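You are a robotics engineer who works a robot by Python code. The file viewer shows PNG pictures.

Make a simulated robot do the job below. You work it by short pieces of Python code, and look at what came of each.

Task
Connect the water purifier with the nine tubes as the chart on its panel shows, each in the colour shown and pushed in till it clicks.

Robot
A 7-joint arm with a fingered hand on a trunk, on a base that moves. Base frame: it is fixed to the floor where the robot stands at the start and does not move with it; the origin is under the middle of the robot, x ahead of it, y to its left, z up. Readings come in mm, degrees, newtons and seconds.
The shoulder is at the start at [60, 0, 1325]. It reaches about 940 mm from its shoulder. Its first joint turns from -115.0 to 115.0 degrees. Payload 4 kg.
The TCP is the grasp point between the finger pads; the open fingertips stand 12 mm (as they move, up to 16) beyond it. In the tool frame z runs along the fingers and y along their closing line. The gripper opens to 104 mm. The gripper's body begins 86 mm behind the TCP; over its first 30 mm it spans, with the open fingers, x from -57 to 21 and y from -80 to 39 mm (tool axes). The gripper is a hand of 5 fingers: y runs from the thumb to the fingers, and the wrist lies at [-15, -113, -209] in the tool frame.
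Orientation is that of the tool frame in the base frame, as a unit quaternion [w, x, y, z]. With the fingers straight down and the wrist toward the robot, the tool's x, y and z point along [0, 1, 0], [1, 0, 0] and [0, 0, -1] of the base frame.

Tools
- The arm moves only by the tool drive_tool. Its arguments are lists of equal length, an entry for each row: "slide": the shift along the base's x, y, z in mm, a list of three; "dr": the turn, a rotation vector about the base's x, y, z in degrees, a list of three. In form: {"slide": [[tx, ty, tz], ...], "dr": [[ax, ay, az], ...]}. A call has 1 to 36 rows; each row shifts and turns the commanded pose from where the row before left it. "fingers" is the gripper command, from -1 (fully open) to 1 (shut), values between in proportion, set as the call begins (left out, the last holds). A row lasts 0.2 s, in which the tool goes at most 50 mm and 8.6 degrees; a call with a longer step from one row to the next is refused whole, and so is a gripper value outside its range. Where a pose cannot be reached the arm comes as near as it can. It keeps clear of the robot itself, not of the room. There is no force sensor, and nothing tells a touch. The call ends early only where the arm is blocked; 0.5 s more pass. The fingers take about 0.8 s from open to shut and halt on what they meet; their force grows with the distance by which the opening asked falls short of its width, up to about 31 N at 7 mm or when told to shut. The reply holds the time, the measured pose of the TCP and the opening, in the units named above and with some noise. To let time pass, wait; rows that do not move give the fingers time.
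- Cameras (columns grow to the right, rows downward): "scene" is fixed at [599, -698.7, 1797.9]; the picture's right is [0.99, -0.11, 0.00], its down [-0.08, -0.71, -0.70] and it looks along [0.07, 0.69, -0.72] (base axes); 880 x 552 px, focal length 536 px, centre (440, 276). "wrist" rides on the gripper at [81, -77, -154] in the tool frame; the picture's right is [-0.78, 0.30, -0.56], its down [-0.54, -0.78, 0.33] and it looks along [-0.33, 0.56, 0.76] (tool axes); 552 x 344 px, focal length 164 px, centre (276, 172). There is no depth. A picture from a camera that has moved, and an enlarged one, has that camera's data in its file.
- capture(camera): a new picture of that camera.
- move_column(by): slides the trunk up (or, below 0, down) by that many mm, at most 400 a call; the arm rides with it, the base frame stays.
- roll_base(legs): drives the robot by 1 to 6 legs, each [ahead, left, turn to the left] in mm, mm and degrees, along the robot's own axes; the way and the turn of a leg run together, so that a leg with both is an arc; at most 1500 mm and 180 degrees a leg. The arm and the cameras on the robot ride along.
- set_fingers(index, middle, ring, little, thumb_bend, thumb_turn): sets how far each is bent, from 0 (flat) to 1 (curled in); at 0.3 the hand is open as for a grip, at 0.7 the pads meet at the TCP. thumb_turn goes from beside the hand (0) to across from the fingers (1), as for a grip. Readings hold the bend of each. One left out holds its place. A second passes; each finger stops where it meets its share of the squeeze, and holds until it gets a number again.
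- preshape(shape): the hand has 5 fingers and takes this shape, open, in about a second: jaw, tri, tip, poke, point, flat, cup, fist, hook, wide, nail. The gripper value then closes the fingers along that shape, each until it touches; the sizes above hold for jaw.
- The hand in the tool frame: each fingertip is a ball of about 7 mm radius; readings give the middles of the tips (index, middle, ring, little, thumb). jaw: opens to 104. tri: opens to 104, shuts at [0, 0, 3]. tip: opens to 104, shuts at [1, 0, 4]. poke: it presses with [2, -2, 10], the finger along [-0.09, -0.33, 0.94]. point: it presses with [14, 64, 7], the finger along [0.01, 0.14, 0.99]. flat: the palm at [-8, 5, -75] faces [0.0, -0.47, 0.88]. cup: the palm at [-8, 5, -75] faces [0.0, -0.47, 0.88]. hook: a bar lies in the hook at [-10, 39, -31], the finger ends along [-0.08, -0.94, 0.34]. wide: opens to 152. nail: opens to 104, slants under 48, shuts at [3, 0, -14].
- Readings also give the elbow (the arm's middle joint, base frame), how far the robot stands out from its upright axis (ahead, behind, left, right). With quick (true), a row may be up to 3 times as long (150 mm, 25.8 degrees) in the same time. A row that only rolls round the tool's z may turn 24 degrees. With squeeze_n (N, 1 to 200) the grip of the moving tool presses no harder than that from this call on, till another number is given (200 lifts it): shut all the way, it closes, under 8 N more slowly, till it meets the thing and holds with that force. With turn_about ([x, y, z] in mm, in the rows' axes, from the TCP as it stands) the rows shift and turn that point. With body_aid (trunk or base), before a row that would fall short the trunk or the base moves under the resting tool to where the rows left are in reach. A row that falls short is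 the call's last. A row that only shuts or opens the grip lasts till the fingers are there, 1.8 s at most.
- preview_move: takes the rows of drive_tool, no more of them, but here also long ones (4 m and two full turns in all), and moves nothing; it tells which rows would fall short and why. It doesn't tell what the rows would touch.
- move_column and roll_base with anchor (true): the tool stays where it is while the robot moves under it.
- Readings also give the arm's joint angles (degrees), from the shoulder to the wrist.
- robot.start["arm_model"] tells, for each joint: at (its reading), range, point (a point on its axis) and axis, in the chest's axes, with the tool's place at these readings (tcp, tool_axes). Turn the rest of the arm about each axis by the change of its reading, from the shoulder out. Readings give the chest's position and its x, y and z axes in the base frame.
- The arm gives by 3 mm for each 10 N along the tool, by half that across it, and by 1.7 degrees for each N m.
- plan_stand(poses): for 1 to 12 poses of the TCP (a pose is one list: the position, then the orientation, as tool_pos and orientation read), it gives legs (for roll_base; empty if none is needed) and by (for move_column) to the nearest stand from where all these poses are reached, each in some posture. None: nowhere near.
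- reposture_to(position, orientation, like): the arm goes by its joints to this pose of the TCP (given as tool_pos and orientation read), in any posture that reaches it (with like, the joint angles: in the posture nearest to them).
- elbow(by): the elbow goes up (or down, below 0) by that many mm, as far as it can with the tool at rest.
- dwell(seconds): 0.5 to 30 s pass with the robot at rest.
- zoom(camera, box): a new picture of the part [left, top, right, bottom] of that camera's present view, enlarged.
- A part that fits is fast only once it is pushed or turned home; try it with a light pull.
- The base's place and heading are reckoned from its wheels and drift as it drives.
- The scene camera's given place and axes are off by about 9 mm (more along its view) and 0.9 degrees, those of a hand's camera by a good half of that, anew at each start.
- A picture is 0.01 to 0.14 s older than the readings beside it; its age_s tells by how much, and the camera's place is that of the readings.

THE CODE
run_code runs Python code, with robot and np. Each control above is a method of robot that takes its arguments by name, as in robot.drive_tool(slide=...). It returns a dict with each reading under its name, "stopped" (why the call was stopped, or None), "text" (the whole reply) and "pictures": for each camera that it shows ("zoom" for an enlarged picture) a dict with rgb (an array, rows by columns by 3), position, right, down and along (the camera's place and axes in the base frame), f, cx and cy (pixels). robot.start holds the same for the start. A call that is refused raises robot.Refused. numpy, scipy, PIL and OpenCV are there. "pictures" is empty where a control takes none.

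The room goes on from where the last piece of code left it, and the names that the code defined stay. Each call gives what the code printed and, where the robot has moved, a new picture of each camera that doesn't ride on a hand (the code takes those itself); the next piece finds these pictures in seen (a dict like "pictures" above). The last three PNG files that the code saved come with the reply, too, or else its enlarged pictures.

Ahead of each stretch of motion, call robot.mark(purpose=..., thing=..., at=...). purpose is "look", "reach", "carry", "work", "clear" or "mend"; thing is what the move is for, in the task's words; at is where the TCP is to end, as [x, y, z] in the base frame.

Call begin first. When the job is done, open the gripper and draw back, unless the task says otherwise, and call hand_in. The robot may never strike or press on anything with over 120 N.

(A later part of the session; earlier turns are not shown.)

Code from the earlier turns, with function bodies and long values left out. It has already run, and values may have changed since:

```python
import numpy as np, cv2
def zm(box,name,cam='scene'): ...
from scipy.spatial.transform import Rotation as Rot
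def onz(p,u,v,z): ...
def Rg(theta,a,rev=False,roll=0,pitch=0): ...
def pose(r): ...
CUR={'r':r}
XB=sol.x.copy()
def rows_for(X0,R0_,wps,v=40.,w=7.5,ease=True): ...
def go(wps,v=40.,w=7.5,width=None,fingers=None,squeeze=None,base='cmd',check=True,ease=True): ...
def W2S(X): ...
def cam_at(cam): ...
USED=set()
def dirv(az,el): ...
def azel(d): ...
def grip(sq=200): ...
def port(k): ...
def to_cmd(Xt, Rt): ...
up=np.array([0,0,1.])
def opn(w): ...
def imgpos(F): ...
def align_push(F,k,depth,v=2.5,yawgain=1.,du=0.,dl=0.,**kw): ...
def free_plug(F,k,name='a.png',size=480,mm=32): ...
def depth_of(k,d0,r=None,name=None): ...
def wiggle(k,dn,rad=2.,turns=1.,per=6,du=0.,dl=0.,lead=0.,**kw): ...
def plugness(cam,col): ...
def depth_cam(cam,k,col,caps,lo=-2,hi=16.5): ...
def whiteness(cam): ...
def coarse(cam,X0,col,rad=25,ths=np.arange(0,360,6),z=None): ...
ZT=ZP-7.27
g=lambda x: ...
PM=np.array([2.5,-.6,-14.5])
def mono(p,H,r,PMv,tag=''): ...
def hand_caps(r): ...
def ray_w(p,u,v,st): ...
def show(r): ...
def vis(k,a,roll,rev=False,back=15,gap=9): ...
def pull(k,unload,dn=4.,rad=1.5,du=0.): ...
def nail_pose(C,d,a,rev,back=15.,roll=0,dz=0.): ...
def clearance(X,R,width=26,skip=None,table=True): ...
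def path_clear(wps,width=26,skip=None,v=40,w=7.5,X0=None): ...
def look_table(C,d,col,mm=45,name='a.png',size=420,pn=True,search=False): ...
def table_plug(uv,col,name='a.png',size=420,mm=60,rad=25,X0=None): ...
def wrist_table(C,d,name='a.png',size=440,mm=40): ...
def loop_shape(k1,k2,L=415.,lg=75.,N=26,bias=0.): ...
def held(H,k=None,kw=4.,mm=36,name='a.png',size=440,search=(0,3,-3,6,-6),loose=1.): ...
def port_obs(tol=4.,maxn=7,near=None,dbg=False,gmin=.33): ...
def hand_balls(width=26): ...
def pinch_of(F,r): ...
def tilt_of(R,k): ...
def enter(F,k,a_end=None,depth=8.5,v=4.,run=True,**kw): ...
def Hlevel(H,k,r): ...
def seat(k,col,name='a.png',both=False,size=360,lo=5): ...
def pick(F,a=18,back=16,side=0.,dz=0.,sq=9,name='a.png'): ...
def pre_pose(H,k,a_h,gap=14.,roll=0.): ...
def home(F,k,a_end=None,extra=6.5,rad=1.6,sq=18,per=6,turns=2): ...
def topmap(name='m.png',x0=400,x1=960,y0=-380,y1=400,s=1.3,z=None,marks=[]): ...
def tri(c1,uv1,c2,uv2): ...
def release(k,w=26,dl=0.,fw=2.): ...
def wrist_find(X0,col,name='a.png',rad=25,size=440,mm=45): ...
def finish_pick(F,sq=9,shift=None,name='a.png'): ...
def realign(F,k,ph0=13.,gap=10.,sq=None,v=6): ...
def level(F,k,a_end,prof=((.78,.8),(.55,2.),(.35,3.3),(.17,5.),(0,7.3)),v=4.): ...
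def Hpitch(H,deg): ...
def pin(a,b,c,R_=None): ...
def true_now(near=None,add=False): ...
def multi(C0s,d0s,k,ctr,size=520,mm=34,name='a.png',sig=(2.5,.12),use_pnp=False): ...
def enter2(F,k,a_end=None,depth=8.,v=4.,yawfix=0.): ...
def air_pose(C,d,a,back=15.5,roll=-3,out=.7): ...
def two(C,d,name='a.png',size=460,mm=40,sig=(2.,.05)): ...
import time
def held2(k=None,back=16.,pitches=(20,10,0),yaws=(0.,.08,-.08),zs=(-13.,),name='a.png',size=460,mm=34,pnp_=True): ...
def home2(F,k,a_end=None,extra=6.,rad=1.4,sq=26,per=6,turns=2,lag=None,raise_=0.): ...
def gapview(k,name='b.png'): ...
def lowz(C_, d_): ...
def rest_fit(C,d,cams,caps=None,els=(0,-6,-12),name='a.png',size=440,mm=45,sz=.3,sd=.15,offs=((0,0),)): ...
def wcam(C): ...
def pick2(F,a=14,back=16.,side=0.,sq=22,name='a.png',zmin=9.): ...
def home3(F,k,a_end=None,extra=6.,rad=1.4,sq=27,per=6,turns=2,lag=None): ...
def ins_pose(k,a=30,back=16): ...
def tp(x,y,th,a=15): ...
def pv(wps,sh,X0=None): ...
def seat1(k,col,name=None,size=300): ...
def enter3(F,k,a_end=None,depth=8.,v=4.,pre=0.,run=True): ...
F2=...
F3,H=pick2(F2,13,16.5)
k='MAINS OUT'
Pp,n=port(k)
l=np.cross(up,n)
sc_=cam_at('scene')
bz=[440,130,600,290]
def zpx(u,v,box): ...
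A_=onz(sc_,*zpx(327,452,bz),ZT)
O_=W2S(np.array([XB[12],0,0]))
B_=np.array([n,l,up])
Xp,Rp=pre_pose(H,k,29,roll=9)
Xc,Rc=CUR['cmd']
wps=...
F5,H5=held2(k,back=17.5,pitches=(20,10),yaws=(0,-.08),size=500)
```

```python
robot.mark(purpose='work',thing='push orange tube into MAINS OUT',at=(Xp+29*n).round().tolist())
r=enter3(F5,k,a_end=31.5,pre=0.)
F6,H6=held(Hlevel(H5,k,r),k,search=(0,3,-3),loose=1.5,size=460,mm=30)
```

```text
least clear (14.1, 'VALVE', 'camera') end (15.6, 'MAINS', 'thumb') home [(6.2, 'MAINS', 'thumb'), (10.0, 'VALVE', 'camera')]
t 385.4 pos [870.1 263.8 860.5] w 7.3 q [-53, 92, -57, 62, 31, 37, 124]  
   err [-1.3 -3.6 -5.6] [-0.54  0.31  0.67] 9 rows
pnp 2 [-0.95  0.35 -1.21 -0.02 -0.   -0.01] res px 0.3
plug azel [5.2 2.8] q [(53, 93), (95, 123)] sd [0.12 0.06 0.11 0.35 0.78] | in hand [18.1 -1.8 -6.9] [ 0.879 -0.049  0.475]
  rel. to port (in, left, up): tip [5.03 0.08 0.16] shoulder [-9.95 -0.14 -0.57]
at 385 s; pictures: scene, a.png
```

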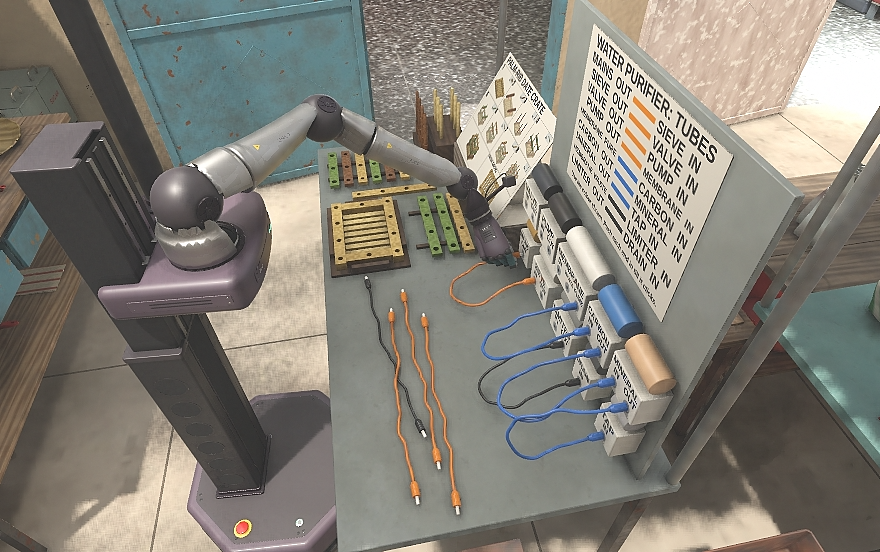

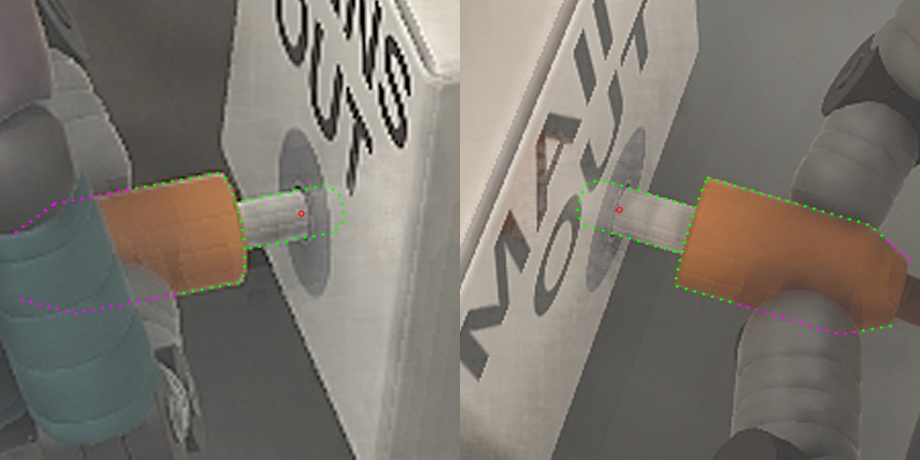

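```python
r=home3(F6,k,a_end=32,lag=1.); res=seat(k,'O',name=None); gapview(k)
```

```text
clear at home [(5.4, 'MAINS', 'thumb'), (10.7, 'VALVE', 'camera'), (16.9, 'stand', 'thumb')]
t 388.7 w 6.8 lag n,l,u [-6.6 -3.2 -5.7] None
MAINS OUT depth scene 15.11 (0.55) wrist 16.20 (0.48)
at 389 s; pictures: scene, b.png
```

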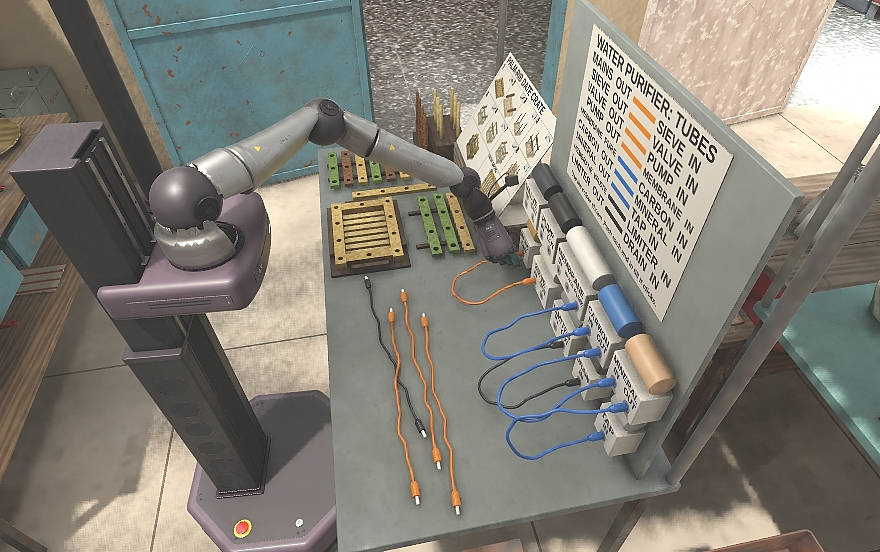

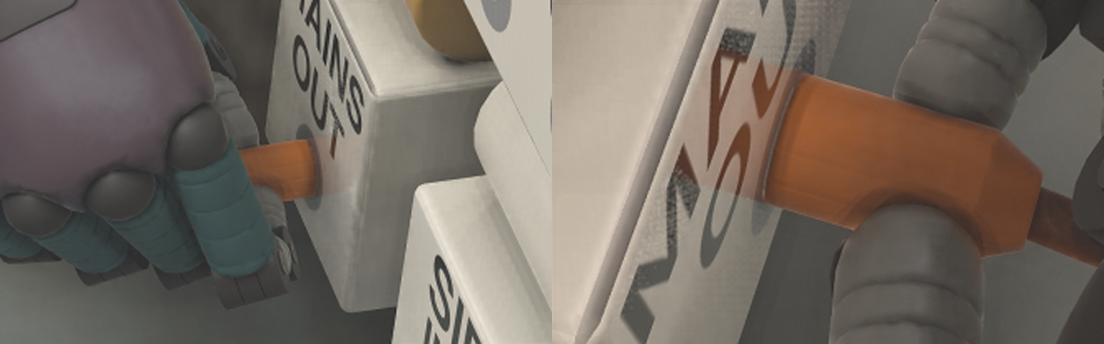

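```python
r=pull(k,7.,5.,rad=1.,du=.3); res=seat(k,'O',name=None); gapview(k)
Ff=table_plug((368,283),'K',mm=80); topmap()
```

```text
t 390.7 w 5.8 lag n,l,u [ 1.4 -2.8 -5.1] None
MAINS OUT depth scene 14.78 (0.52) wrist 16.13 (0.65)
plug [493.4 286.2 808. ] [100.    0.1] [(81, 118)] 2.48
at 391 s; pictures: scene, b.png, a.png, m.png
```

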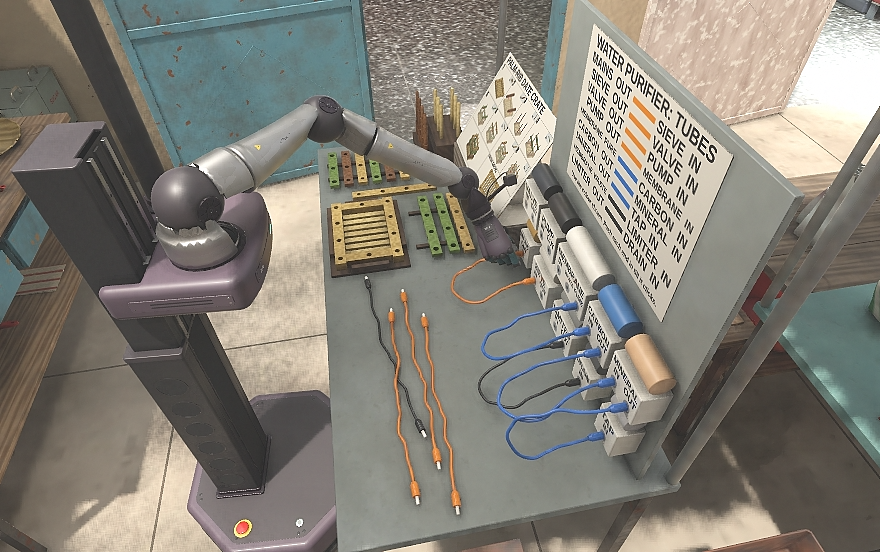

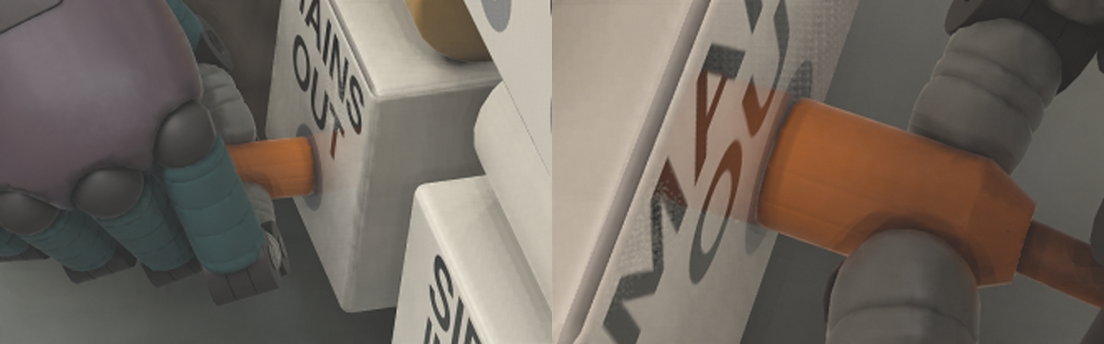

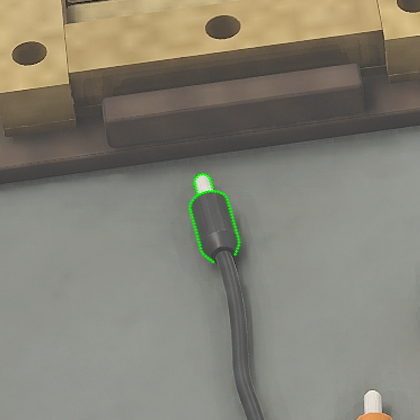

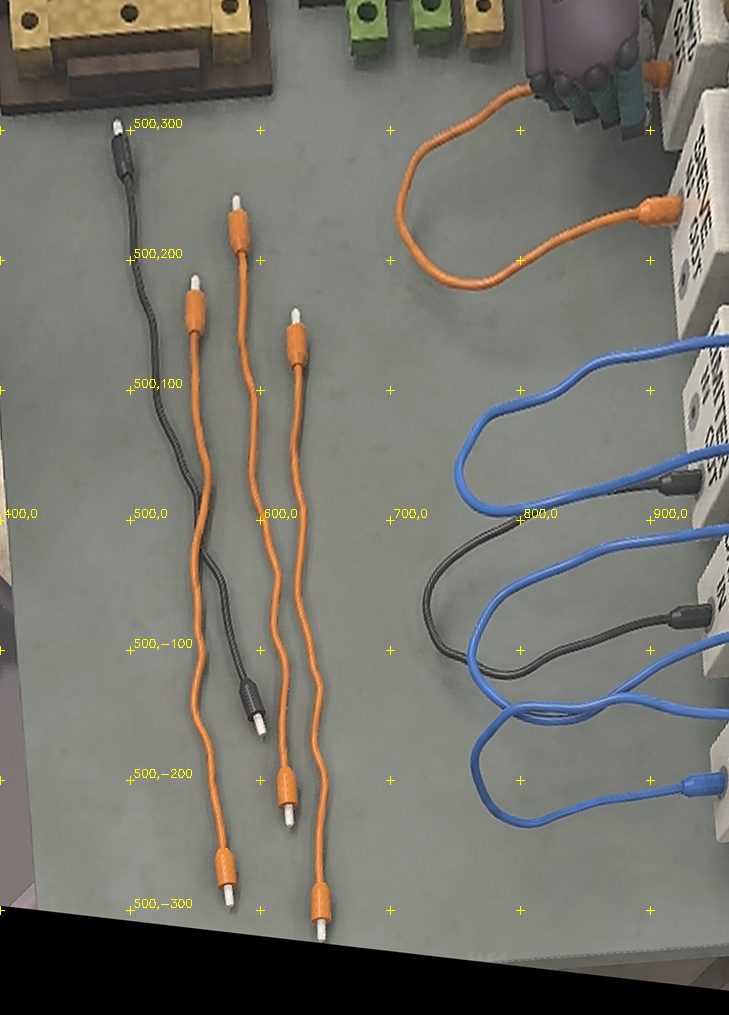

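```python
USED.add(k)
Ff=table_plug((415,492),'O',name='b.png',mm=90)
Xg,Rgr=air_pose(Ff['C'],Ff['d'],18,back=16.5,out=.3); print(Xg)
Xc,Rc=CUR['cmd']; w0=(Xc-16*n+28*up-4*l,Rc)
wps=[w0,(np.array([765,195,980.]),Rg(-8,28,False,4)),(np.array([620,-60,990.]),Rg(-52,22,False,0)),(np.array([577,-240,885.]),Rg(-78,18,False,-3)),(Xg+[0,0,30],Rgr)]
print(path_clear(wps,skip=k))
sl_,dr=rows_for(Xc,Rc,wps,40,8.2); print(len(sl_)); t_=robot.preview_move(slide=sl_.tolist(),dr=dr.tolist())['text']; print(t_)
```

```text
plug [ 575.4 -283.5  808. ] [-82.5   0.1] [(90, 145)] 2.79
[ 572.18906251 -269.29929245  793.71691444]
[(17.6, 'MAINS', 'thumb', 0), (17.7, 'board', 'thumb', 0), (17.7, 'stand', 'thumb', 0), (34.8, 'table', 'ring', 20)]
21
every row is in reach
fingertips at the last pose, as now bent (base frame): [[562.0, -274.0, 834.0], [573.0, -246.0, 873.0], [572.0, -228.0, 874.0], [571.0, -215.0, 875.0], [585.0, -271.0, 835.0]]
at 391 s; pictures: scene, b.png
```

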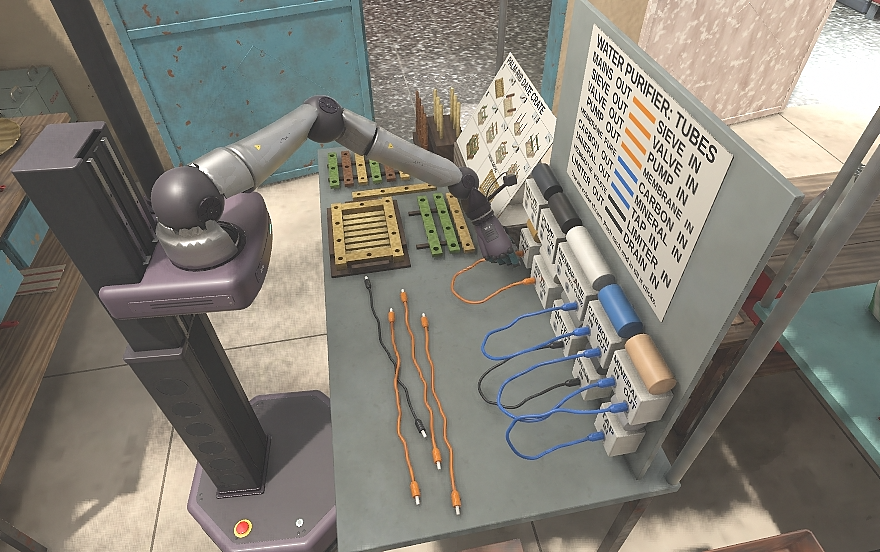

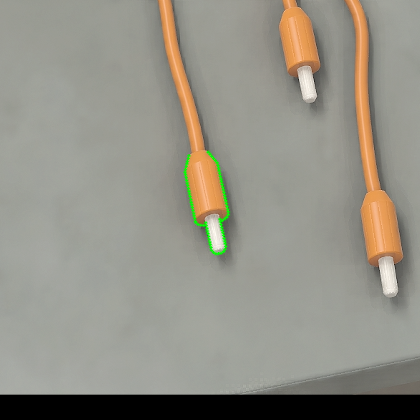

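```python
w0=release(k,25,fw=2.); wps[0]=(w0[0]-2*n-4*l,w0[1])
robot.mark(purpose='reach',thing='orange tube (first end, for SIEVE OUT)',at=Xg.round().tolist())
go(wps,v=40,w=8.2)
F2=wrist_table(Ff['C'],Ff['d'],mm=55); x=seat1(k,'O',name='b.png')
```

```text
t 391.7 pos [876.5 265.2 863.3] w 27.6 q [-52, 92, -58, 61, 31, 36, 124]  
   err [ 0.5 -3.  -3.6] [-0.28  0.07  1.13] 1 rows
t 396.5 pos [ 572.9 -271.9  819.4] w 25.1 q [-1, 96, -59, 69, 35, 62, 134]  
   err [ 0.7 -2.6 -4.3] [ 0.03 -0.07  1.07] 21 rows
plug (hand camera) [ 576.2 -283.   808. ] [-82.1   0.1] [(67, 113)]
MAINS OUT depth 14.78 (0.69)
at 397 s; pictures: scene, a.png, b.png
```

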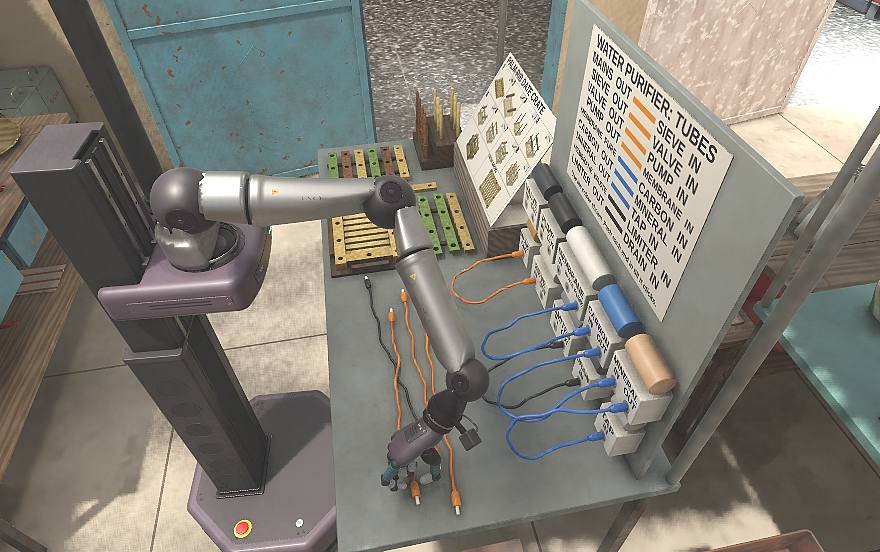

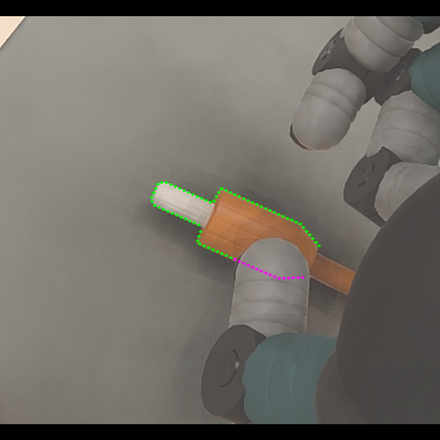

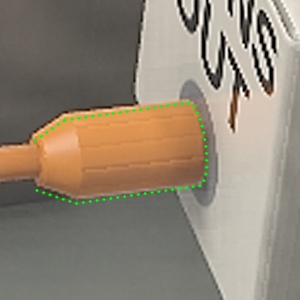

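```python
F3,H=pick2(F2,18,16.5)
k='SIEVE OUT'; Pp,n=port(k); l=np.cross(up,n)
for roll in (0,15,20,25):
    Xp,Rp=pre_pose(H,k,27,roll=roll); Rh=Rg(azel(n)[0],32,False,roll); Xh=Pp-14*n-Rh@PM
    print(roll,clearance(Xp+17.5*n,Rp,10),clearance(Xh,Rh,10),clearance(Xh,Rh,21)[0])
```

```text
t 397.7 pos [ 571.6 -267.7  796.7] w 25.1 q [-1, 100, -59, 66, 37, 63, 136]  
   err [-1.1 -1.1 -2.8] [ 0.06 -0.01  0.67] 4 rows
t 399.4 pos [ 571.6 -267.8  796.6] w 8.7 q [-1, 100, -59, 66, 37, 63, 136]  
   tips [2.3, 10.6, -13.3] [3.4, -14.4, -14.7]
t 400.7 pos [ 571.5 -267.8  796.2] w 6.8 q [-1, 100, -59, 66, 37, 63, 136]  
   tips [2.8, 9.9, -13.4] [3.2, -12.6, -14.3]
azel [-84.6  -1.3] [(51, 101), (64, 109)] in hand [18.3 -0.4 -5.9] [0.942 0.035 0.334] pitch 19.5 axis pt [  1.6  -1.  -11.8] back 17.8
0 [(1.9, 'plug SIEVE IN', 'thumb'), (13.3, 'VALVE', 'camera'), (13.8, 'PUMP', 'camera')] [(-1.6, 'plug SIEVE IN', 'thumb'), (5.2, 'SIEVE', 'index'), (10.1, 'VALVE', 'camera')] (-6.9, 'plug SIEVE IN', 'thumb')
15 [(7.0, 'plug SIEVE IN', 'thumb'), (14.9, 'PUMP', 'camera'), (19.3, 'SIEVE', 'index')] [(3.7, 'plug SIEVE IN', 'thumb'), (5.2, 'SIEVE', 'index'), (9.5, 'PUMP', 'camera')] (0.5, 'plug SIEVE IN', 'thumb')
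20 [(9.4, 'plug SIEVE IN', 'thumb'), (15.3, 'PUMP', 'camera'), (18.9, 'SIEVE', 'index')] [(5.2, 'SIEVE', 'index'), (6.2, 'plug SIEVE IN', 'thumb'), (9.5, 'PUMP', 'camera')] (3.7, 'plug SIEVE IN', 'thumb')
25 [(12.0, 'plug SIEVE IN', 'thumb'), (15.4, 'PUMP', 'camera'), (18.5, 'SIEVE', 'index')] [(5.2, 'SIEVE', 'index'), (8.9, 'plug SIEVE IN', 'thumb'), (9.5, 'PUMP', 'camera')] (5.2, 'SIEVE', 'index')
at 401 s; pictures: scene, a.png
```

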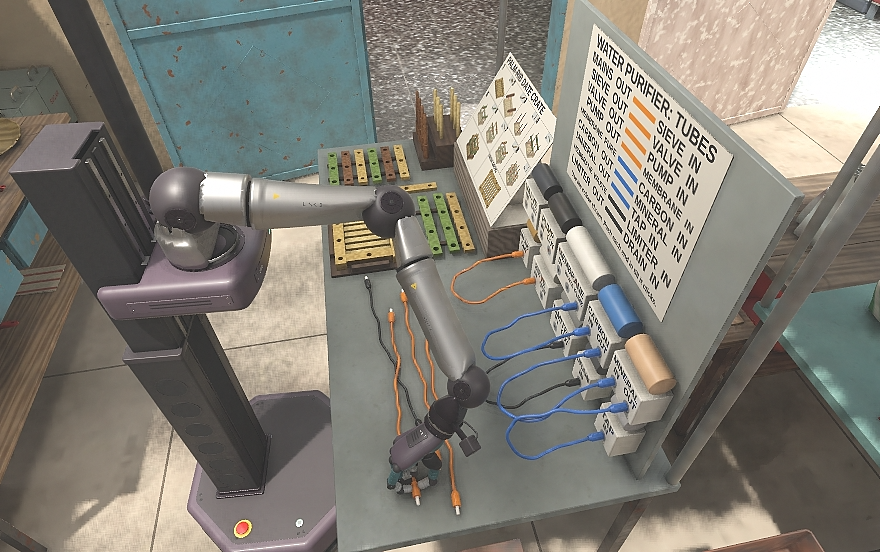

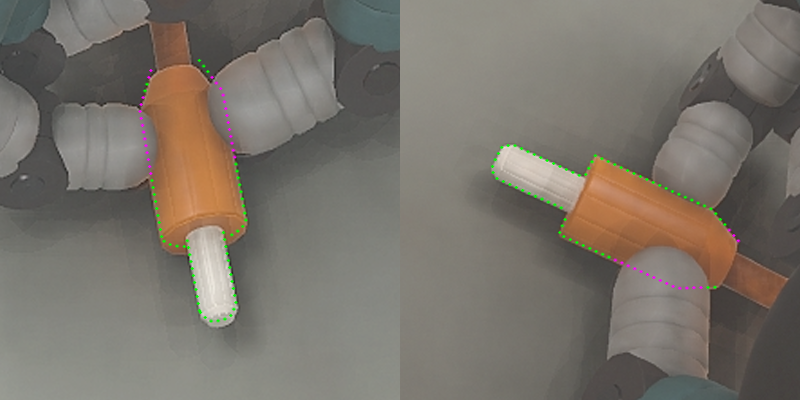

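```python
Xp,Rp=pre_pose(H,k,27.5,roll=20)
robot.mark(purpose='carry',thing='orange tube to SIEVE OUT',at=Xp.round().tolist())
Xc,Rc=CUR['cmd']
wps=[(Xc+[0,2,18],Rc),(np.array([575,-205,1000.]),Rg(-76,30,False,-1)),(np.array([572,-75,1185.]),Rg(-52,40,False,0)),(np.array([592,45,1240.]),Rg(-10,40,False,0))]
print(Xp,path_clear(wps,14))
go(wps,v=34)
time.sleep(1.); topmap()
```

```text
[859.07008484 121.6738418  859.61787895] [(20.8, 'table', 'ring', 0), (164.4, 'plug CARBON OUT', 'wrist', 0), (170.8, 'plug CARBON IN', 'wrist', 1), (199.3, 'plug MEMBRANE PURE', 'wrist', 3)]
t 406.0 pos [ 592.6   43.5 1235.9] w 6.6 q [-100, 52, -112, 129, 13, 36, 99]  
   err [ 0.6 -1.5 -4.1] [-0.46  0.15  0.55] 20 rows
at 407 s; pictures: scene, m.png
```

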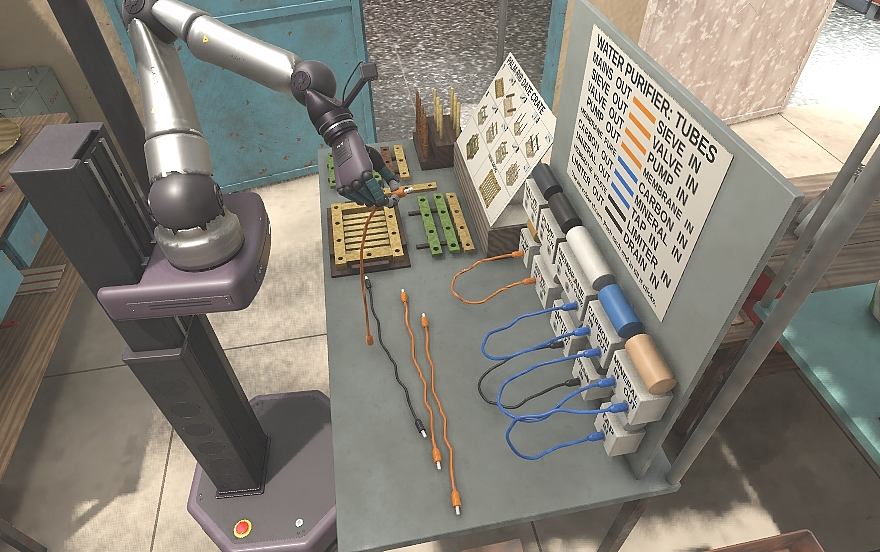

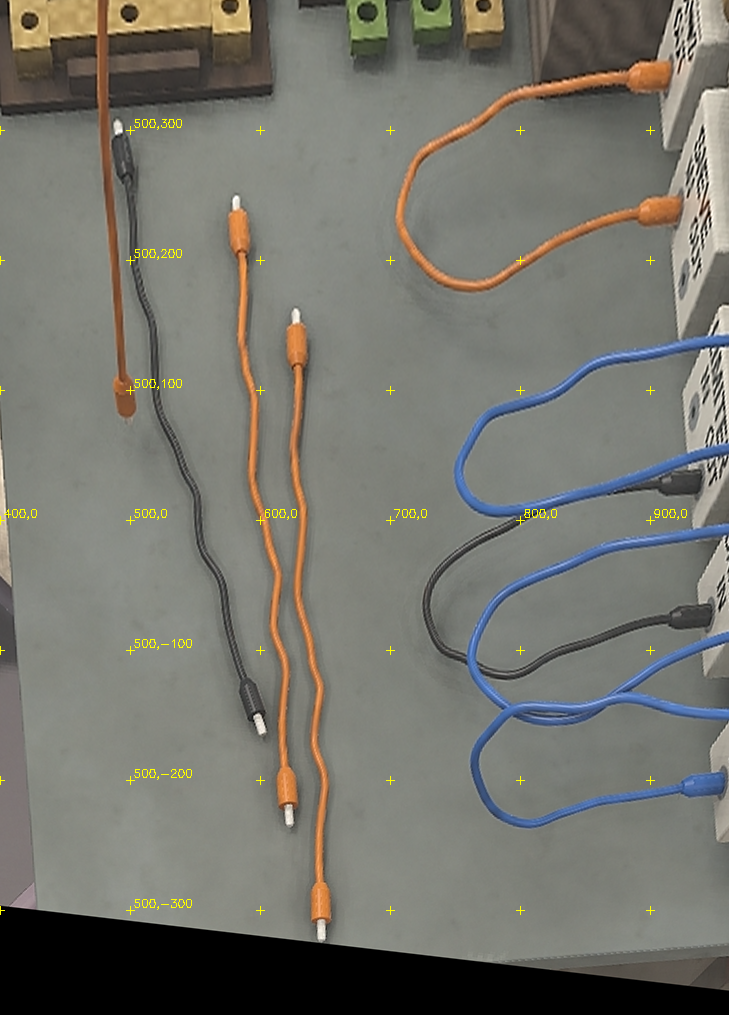

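```python
wps=[(np.array([606,52,1195.]),Rg(-3,38,False,2)),(np.array([722,88,1122.]),Rg(4,34,False,8)),(np.array([818,116,980.]),Rg(4.5,30,False,16)),(Xp-12*n+6*up,Rp),(Xp,Rp)]
print(Xp,path_clear(wps,10))
go(wps,v=32)
F5,H5=held2(k,back=17.5,pitches=(19,10),yaws=(0,-.08),zs=(-12.5,),size=500)
```

```text
[859.07008484 121.6738418  859.61787895] [(20.4, 'plug SIEVE IN', 'thumb', 13), (34.4, 'PUMP', 'camera', 13), (36.1, 'SIEVE', 'index', 13), (67.4, 'PUMP can', 'camera', 11)]
t 411.9 pos [858.1 118.3 855.8] w 6.3 q [-26, 74, -30, 79, 30, 10, 86]  
   err [-1.  -3.4 -3.8] [-0.31 -0.27  0.92] 17 rows
pnp 2 [-1.42  0.46 -0.51 -0.01  0.01 -0.  ] res px 0.0
azel [ 5.4 11.9] [(67, 85), (79, 116)] in hand [19.3 -1.3 -6.4] [0.96  0.015 0.28 ] pitch 16.2 axis pt [  1.7  -1.6 -11.6] back 18.3
  rel. to port: tip [-15.49   0.87  -0.65] shoulder [-30.16   0.61  -3.74]
at 412 s; pictures: scene, a.png
```

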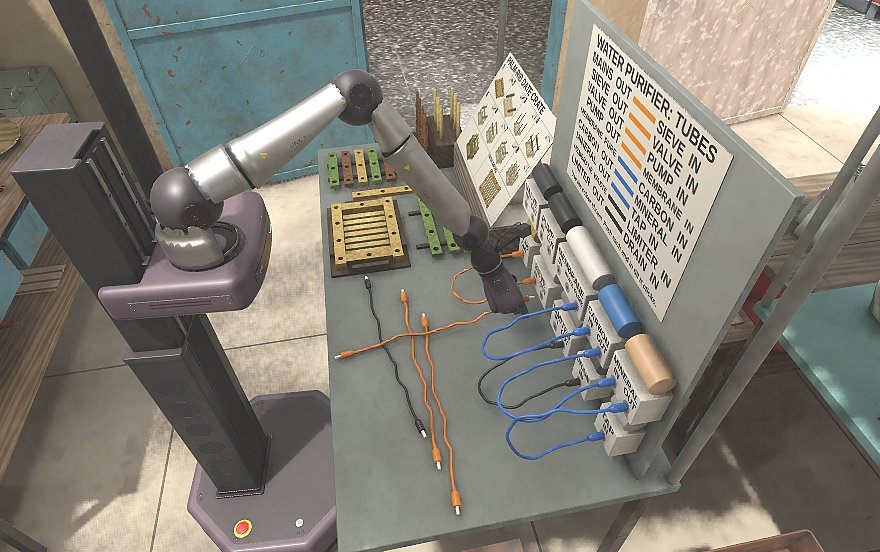

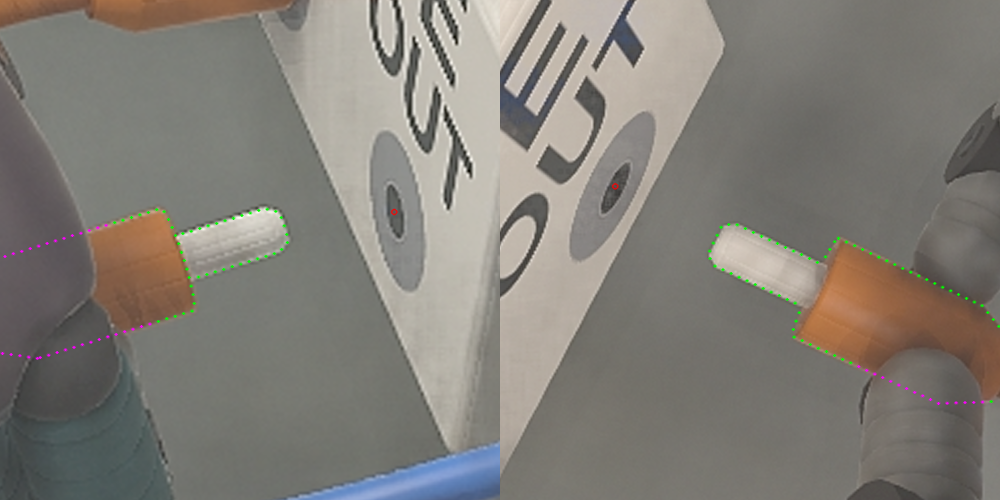

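```python
def enter4(F,k,a_end,roll,depth=8.,v=4.):
    Pp,n=port(k); l=np.cross(up,n); X,R=pose(CUR['t']); Q=pinch_of(F,CUR['t']); T0=F['C']+15*F['d']; L=np.linalg.norm(T0-Q); az,ph=azel(F['d']); az-=azel(n)[0]; q=R.T@(Q-X); wps=[]; cl=[]
    y_=(R.T@F['d'])[1]; dh=np.array([np.cos(np.radians(a_end)),y_,np.sin(np.radians(a_end))]); dh/=np.linalg.norm(dh); Re=Rg(azel(n)[0],a_end,False,roll); c_=np.cross(Re@dh,n); Re=Rot.from_rotvec(c_).as_matrix()@Re
    rv=Rot.from_matrix(Re@R.T).as_rotvec(); gap=(T0-Pp)@n; print('turn',np.degrees(rv).round(1))
    for s_,tin in ((1,max(gap+2,-5)),(1,-1.),(1,3.5),(.6,5.),(.25,6.5),(0,depth)):
        d=dirv(azel(n)[0]+az*s_,ph*s_); T=Pp+n*tin+(d/(d@n)-n)*np.clip(tin,0,3)*.85; Qt=T-L*d
        Rt=Rot.from_rotvec(rv*(1-s_)).as_matrix()@R; wps.append(to_cmd(Qt-Rt@q,Rt)); last=(Qt-Rt@q,Rt); cl.append(clearance(*last,10,skip=k)[0])
    print('least clear',min(cl),'home',clearance(last[0]+n*(14.4-depth+3),last[1],10,skip=k))
    return go(wps,v=v,w=3,check=False)
robot.mark(purpose='work',thing='push orange tube into SIEVE OUT',at=(Xp+29*n).round().tolist())
r=enter4(F5,k,31,20)
F6,H6=held(Hlevel(H5,k,r),k,search=(0,3,-3),loose=1.5,size=460,mm=30)
```

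```text
turn [ 1.3 -1.9 -5.9]
least clear (9.8, 'plug SIEVE IN', 'thumb') home [(7.7, 'SIEVE', 'index'), (9.4, 'plug SIEVE IN', 'thumb'), (10.5, 'PUMP', 'camera')]
t 414.2 pos [879.5 120.  862.6] w 6.5 q [-28, 77, -36, 74, 33, 15, 94]  
   err [-2.9 -2.9 -4.7] [-0.2   0.16  0.77] 9 rows
pnp 1 [-1.83  0.32 -0.57 -0.01  0.01  0.  ] res px 0.1
plug azel [5.9 6. ] q [(51, 92), (74, 122)] sd [0.13 0.08 0.15 0.4  1.05] | in hand [16.9 -2.5 -3.7] [ 0.902 -0.047  0.43 ]
  rel. to port (in, left, up): tip [5.23 0.01 0.49] shoulder [-9.69 -0.39 -1.07]
at 414 s; pictures: scene, a.png
```

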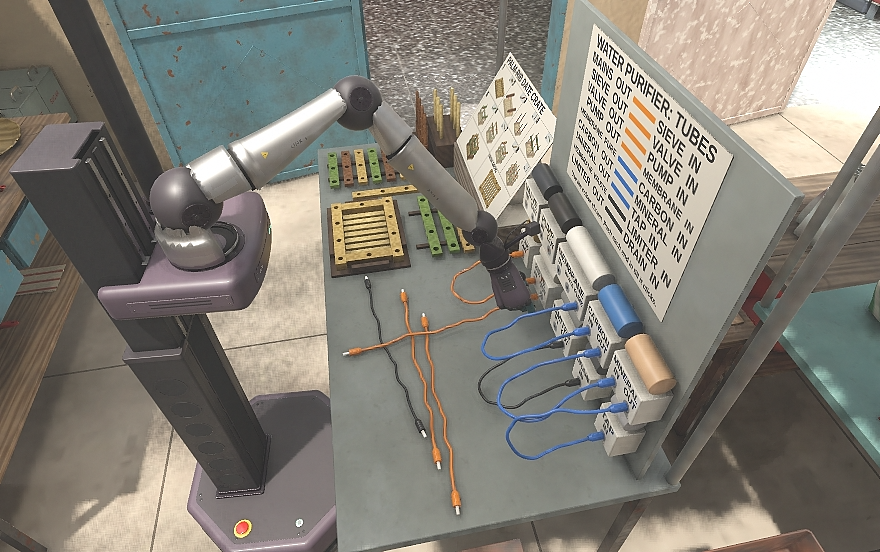

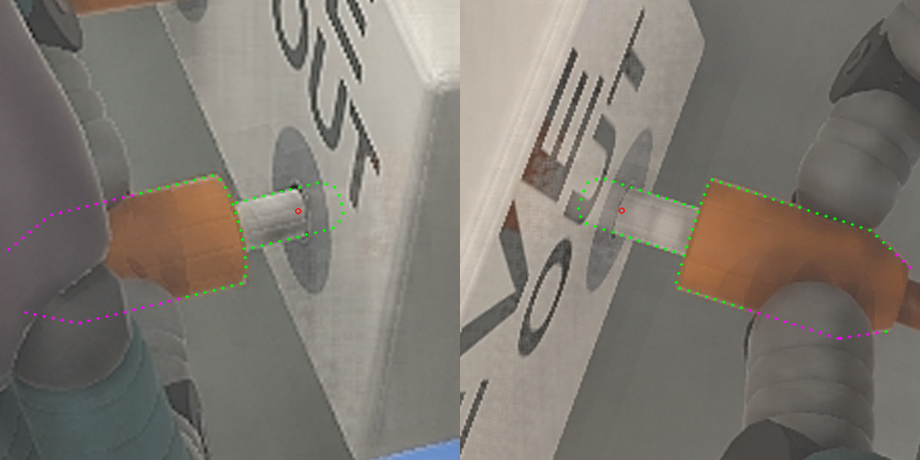

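```python
F6b=dict(F6); F6b['d']=dirv(azel(F6['d'])[0],azel(F6['d'])[1]-1.5); F6b['C']=F6['C']+10*F6['d']-10*F6b['d']
r=home3(F6b,k,a_end=None,lag=2.2,sq=25,extra=5.5); res=seat(k,'O',name=None); gapview(k)
```

```text
clear at home [(6.4, 'SIEVE', 'index'), (7.7, 'PUMP', 'camera'), (8.6, 'plug SIEVE IN', 'thumb')]
t 417.5 w 7.2 lag n,l,u [-3.8 -2.7 -3.8] None
SIEVE OUT depth scene 14.85 (0.51) wrist 16.09 (0.63)
at 418 s; pictures: scene, b.png
```

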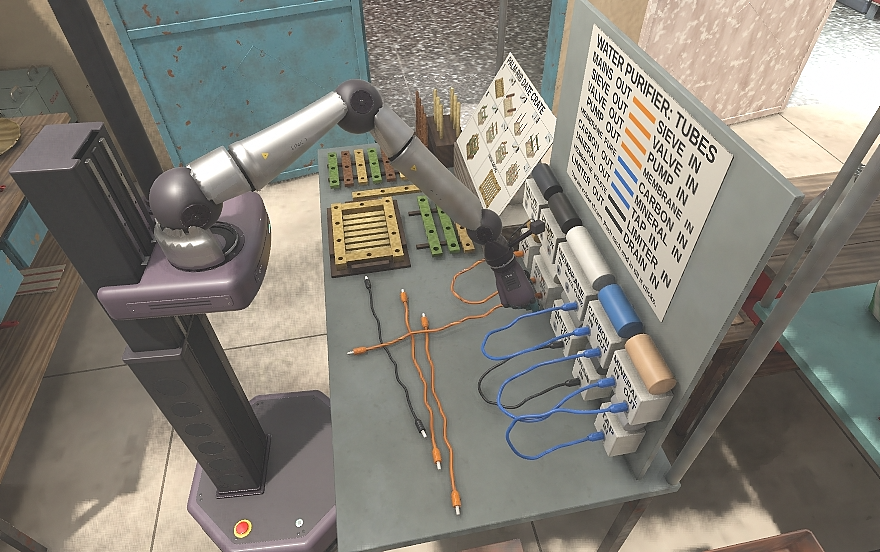

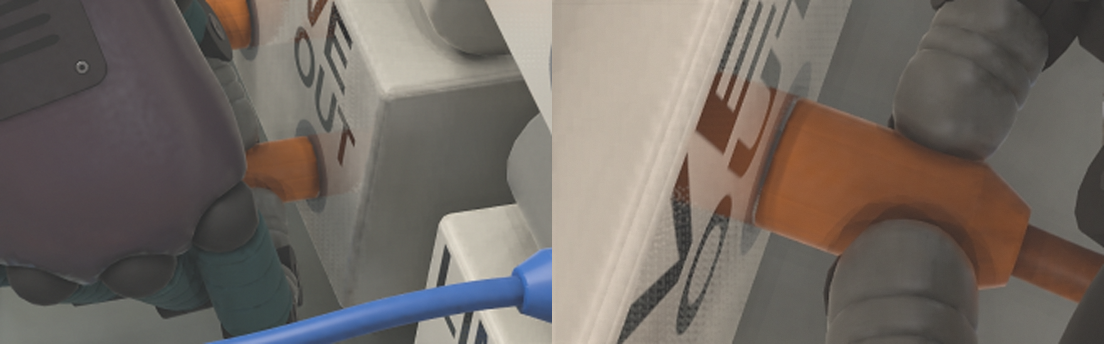

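```python
r=pull(k,5.5,5.,rad=.9,du=-.3); res=seat(k,'O',name=None); gapview(k)
Ff=table_plug((357,351),'O',name=None); Ff=rest_fit(Ff['C'],Ff['d'],Ff['cams'],mm=70)
```

```text
t 419.2 w 6.5 lag n,l,u [ 4.5 -3.7 -3.7] None
SIEVE OUT depth scene 14.83 (0.56) wrist 16.36 (0.58)
plug [460.2  61.6 808. ] [-170.2    0.1] [(114, 144)] 2.78
plug [460.3  61.5 808.1] [-172.    -2.3] [(132, 156)]
at 419 s; pictures: scene, b.png, a.png
```

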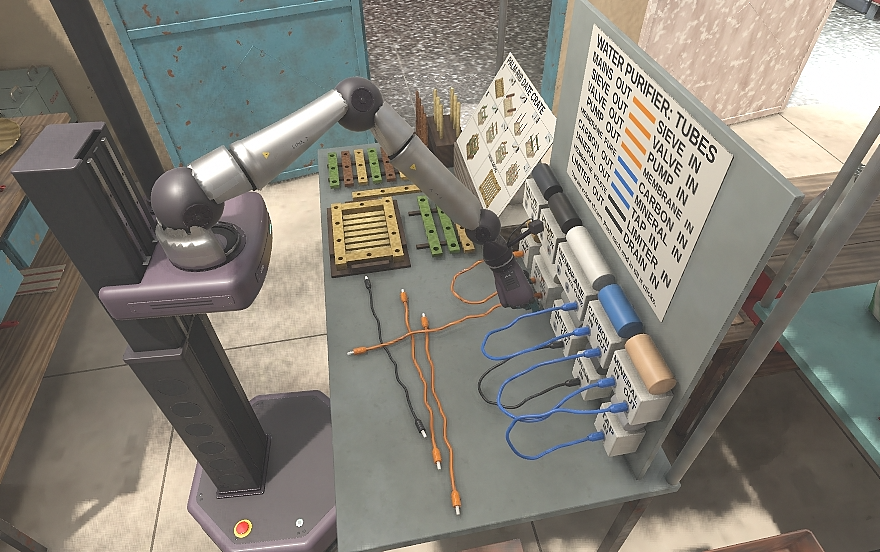

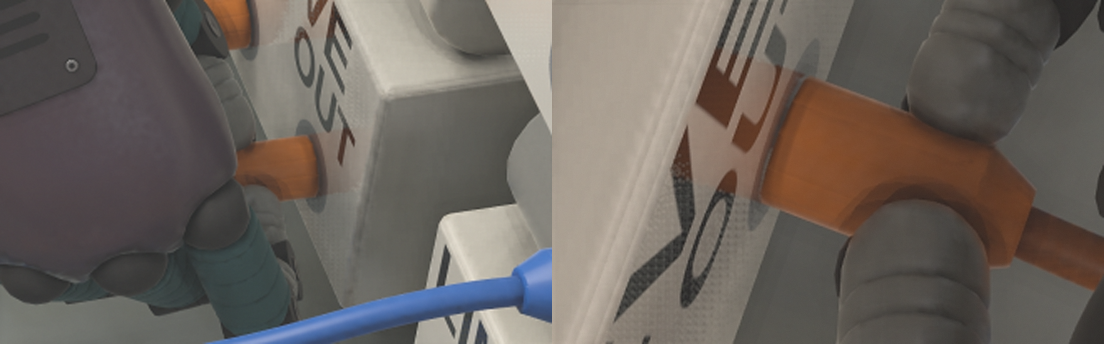

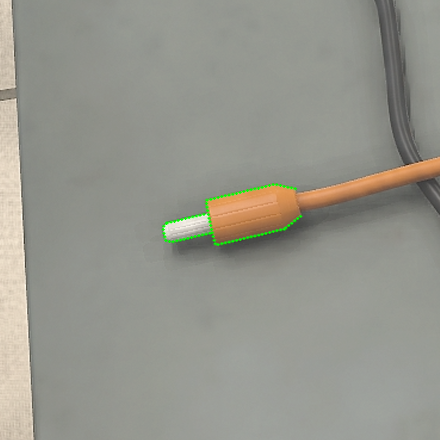

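```python
USED.add(k)
Xg,Rgr=air_pose(Ff['C'],Ff['d'],17,back=16.5,out=.3); print(Xg)
Xc,Rc=CUR['cmd']; w0=(Xc-12*n+28*up-9*l,Rc)
wps=[w0,(np.array([780,115,950.]),Rg(42,25,False,10)),(np.array([620,100,930.]),Rg(115,20,False,0)),(np.array([494,68,870.]),Rg(174,17,False,-3)),(Xg+[0,0,30],Rgr)]
print(path_clear(wps,22,skip=k))
sl_,dr=rows_for(Xc,Rc,wps,38,8.2); print(len(sl_)); t_=robot.preview_move(slide=sl_.tolist(),dr=dr.tolist())['text']; print(t_)
if t_.startswith('every'):
    w0=release(k,22,fw=3.5); wps[0]=(w0[0]-9*l,w0[1])
    robot.mark(purpose='reach',thing='orange tube (second end, for VALVE IN)',at=Xg.round().tolist())
    go(wps,v=38,w=8.2,width=26)
    cams,caps=wcam(Ff['C']-5*Ff['d'])
    F2=rest_fit(Ff['C'],Ff['d'],cams,caps,els=(azel(Ff['d'])[1],),sz=.6,sd=.04,offs=((0,0),(-3,0),(3,0),(0,3),(0,-3))); x=seat1(k,'O',name='b.png')
```

```text
[474.73568505  64.92534906 794.47344306]
[(17.6, 'SIEVE', 'thumb', 0), (20.4, 'PUMP', 'camera', 0), (21.1, 'plug SIEVE IN', 'thumb', 0), (26.5, 'PUMP can', 'camera', 0)]
26
every row is in reach
fingertips at the last pose, as now bent (base frame): [[473.0, 71.0, 835.0], [499.0, 61.0, 875.0], [518.0, 62.0, 876.0], [531.0, 62.0, 877.0], [477.0, 49.0, 834.0]]
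t 420.2 pos [886.8 121.4 864.3] w 23.1 q [-28, 78, -36, 72, 33, 16, 94]  
   err [-1.1 -2.7 -4. ] [-0.26 -0.21  0.92] 1 rows
t 426.8 pos [477.5  61.2 820.3] w 26.2 q [21, 69, -2, 103, -144, -50, 30]  
   err [ 2.8 -3.7 -4.2] [0.19 0.1  0.92] 26 rows
plug [462.1  62.4 808.2] [-171.6   -2.5] [(58, 117)]
SIEVE OUT depth 14.80 (0.78)
at 427 s; pictures: scene, a.png, b.png
```

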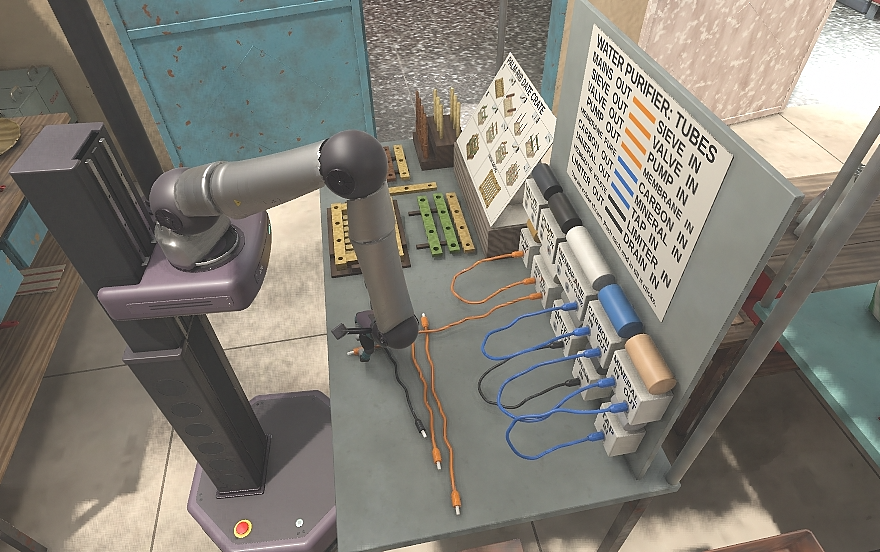

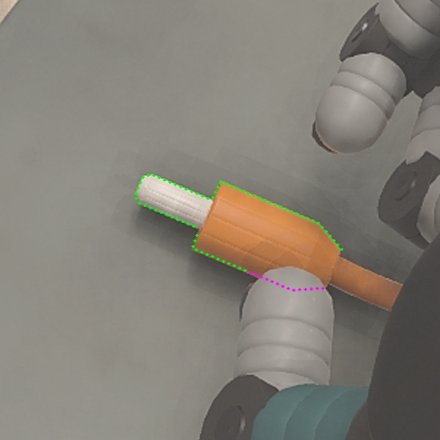

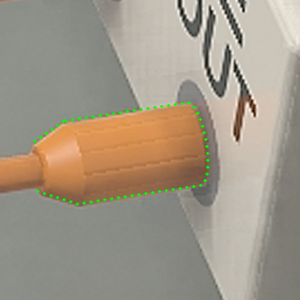

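```python
def pick3(F,a=14,back=16.,side=0.,sq=22,name='a.png',zmin=9.,zoff=2.4):
    Xg,Rgr=air_pose(F['C'],F['d'],a,back=back,out=.3); Xg[2]+=max(0,ZT+zmin-(Xg+Rgr@PM)[2]); lg=np.cross(up,F['d']); Xc,Rc=to_cmd(Xg+side*lg,Rgr); Xc[2]=Xg[2]+zoff; print('target z',Xg[2].round(1))
    go([(Xc+[0,0,10],Rc),(Xc,Rc)],v=11,w=5); r=grip(9)
    if sq>9: r=grip(sq)
    p0=a-azel(F['d'])[1]; return held2(None,back=back,pitches=(p0,),yaws=(0,-.1,.08),name=name,pnp_=False,size=400)
F3,H=pick3(F2,17,16.5,sq=23)
k='VALVE IN'; Pp,n=port(k); l=np.cross(up,n)
for roll in (0,6):
    Xp,Rp=pre_pose(H,k,26,roll=roll); Rh=Rg(azel(n)[0],29,False,roll); Xh=Pp-14*n-Rh@PM
    print(roll,clearance(Xp+17.5*n,Rp,10),clearance(Xh,Rh,10))
```

```text
target z 795.3
t 428.0 pos [476.1  65.4 794.9] w 26.0 q [21, 73, -2, 101, -143, -48, 29]  
   err [ 1.5 -2.5 -2.8] [-0.05 -0.09  0.9 ] 4 rows
t 429.7 pos [475.1  65.2 793.2] w 9.2 q [21, 73, -2, 101, -143, -48, 29]  
   tips [3.0, 11.0, -13.4] [2.6, -14.1, -14.0]
t 430.7 pos [475.   65.1 793.1] w 8.9 q [21, 73, -2, 101, -143, -48, 29]  
   tips [4.2, 10.6, -12.5] [2.6, -14.1, -16.6]
azel [-171.9   -4.1] [(76, 107), (49, 110)] in hand [17.6 -0.6 -7.8] [0.932 0.003 0.361] pitch 21.2 axis pt [  2.2  -0.7 -13.7] back 16.6
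0 [(16.2, 'board', 'thumb'), (19.2, 'VALVE', 'index'), (41.5, 'VALVE can', 'index')] [(5.3, 'VALVE', 'index'), (10.3, 'board', 'thumb'), (31.0, 'VALVE can', 'index')]
6 [(17.9, 'board', 'thumb'), (18.9, 'VALVE', 'index'), (42.2, 'VALVE can', 'index')] [(5.3, 'VALVE', 'index'), (11.4, 'board', 'thumb'), (32.0, 'VALVE can', 'index')]
at 431 s; pictures: scene, a.png
```

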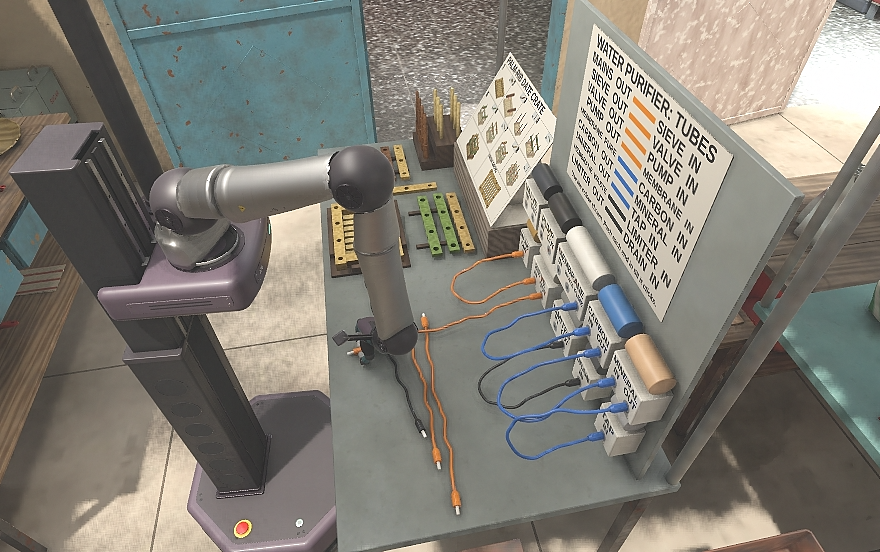

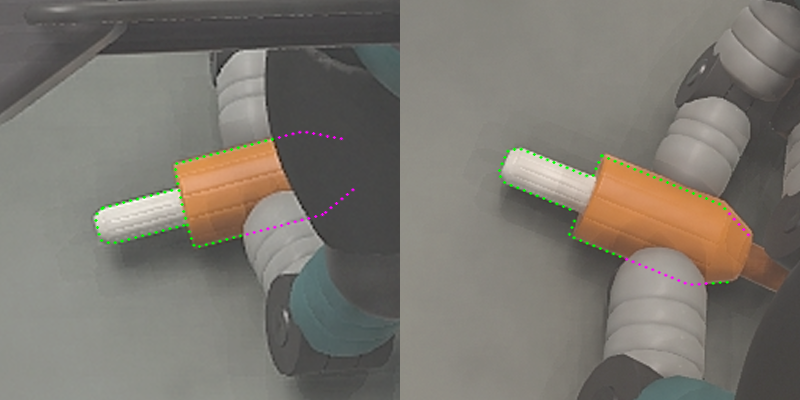

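```python
Xp,Rp=pre_pose(H,k,26.5,roll=8)
robot.mark(purpose='carry',thing='orange tube to VALVE IN',at=Xp.round().tolist())
Xc,Rc=CUR['cmd']
wps=[(Xc+[1,0,18],Rc),(np.array([525,135,895.]),Rg(150,24,False,-2)),(np.array([630,230,975.]),Rg(88,30,False,2)),(np.array([760,276,1003.]),Rg(28,29,False,7)),(Xp-12*n,Rp),(Xp,Rp)]
print(Xp,path_clear(wps,10,v=32,w=8))
go(wps,v=32,w=8)
F5,H5=held2(k,back=16.6,pitches=(21,12,3),yaws=(0,-.08),size=500)
```

```text
[847.80359906 284.66743596 998.98085549] [(17.9, 'table', 'ring', 0), (30.7, 'board', 'thumb', 25), (36.3, 'VALVE', 'index', 25), (59.3, 'VALVE can', 'thumb', 25)]
t 437.4 pos [846.6 281.2 995.2] w 7.7 q [-30, 58, -4, 72, 134, -50, -27]  
   err [-1.2 -3.5 -3.8] [-0.25 -0.08  0.76] 26 rows
pnp 7 [-1.89  1.16  0.28  0.02  0.02 -0.03] res px 0.8
azel [ 5.  15.1] [(50, 77), (73, 105)] in hand [ 18.6  -0.7 -11.4] [ 0.979 -0.013  0.203] pitch 11.7 axis pt [  2.5  -0.5 -14.7] back 16.4
  rel. to port: tip [-16.8    0.23   1.7 ] shoulder [-31.29   0.08  -2.2 ]
at 438 s; pictures: scene, a.png
```

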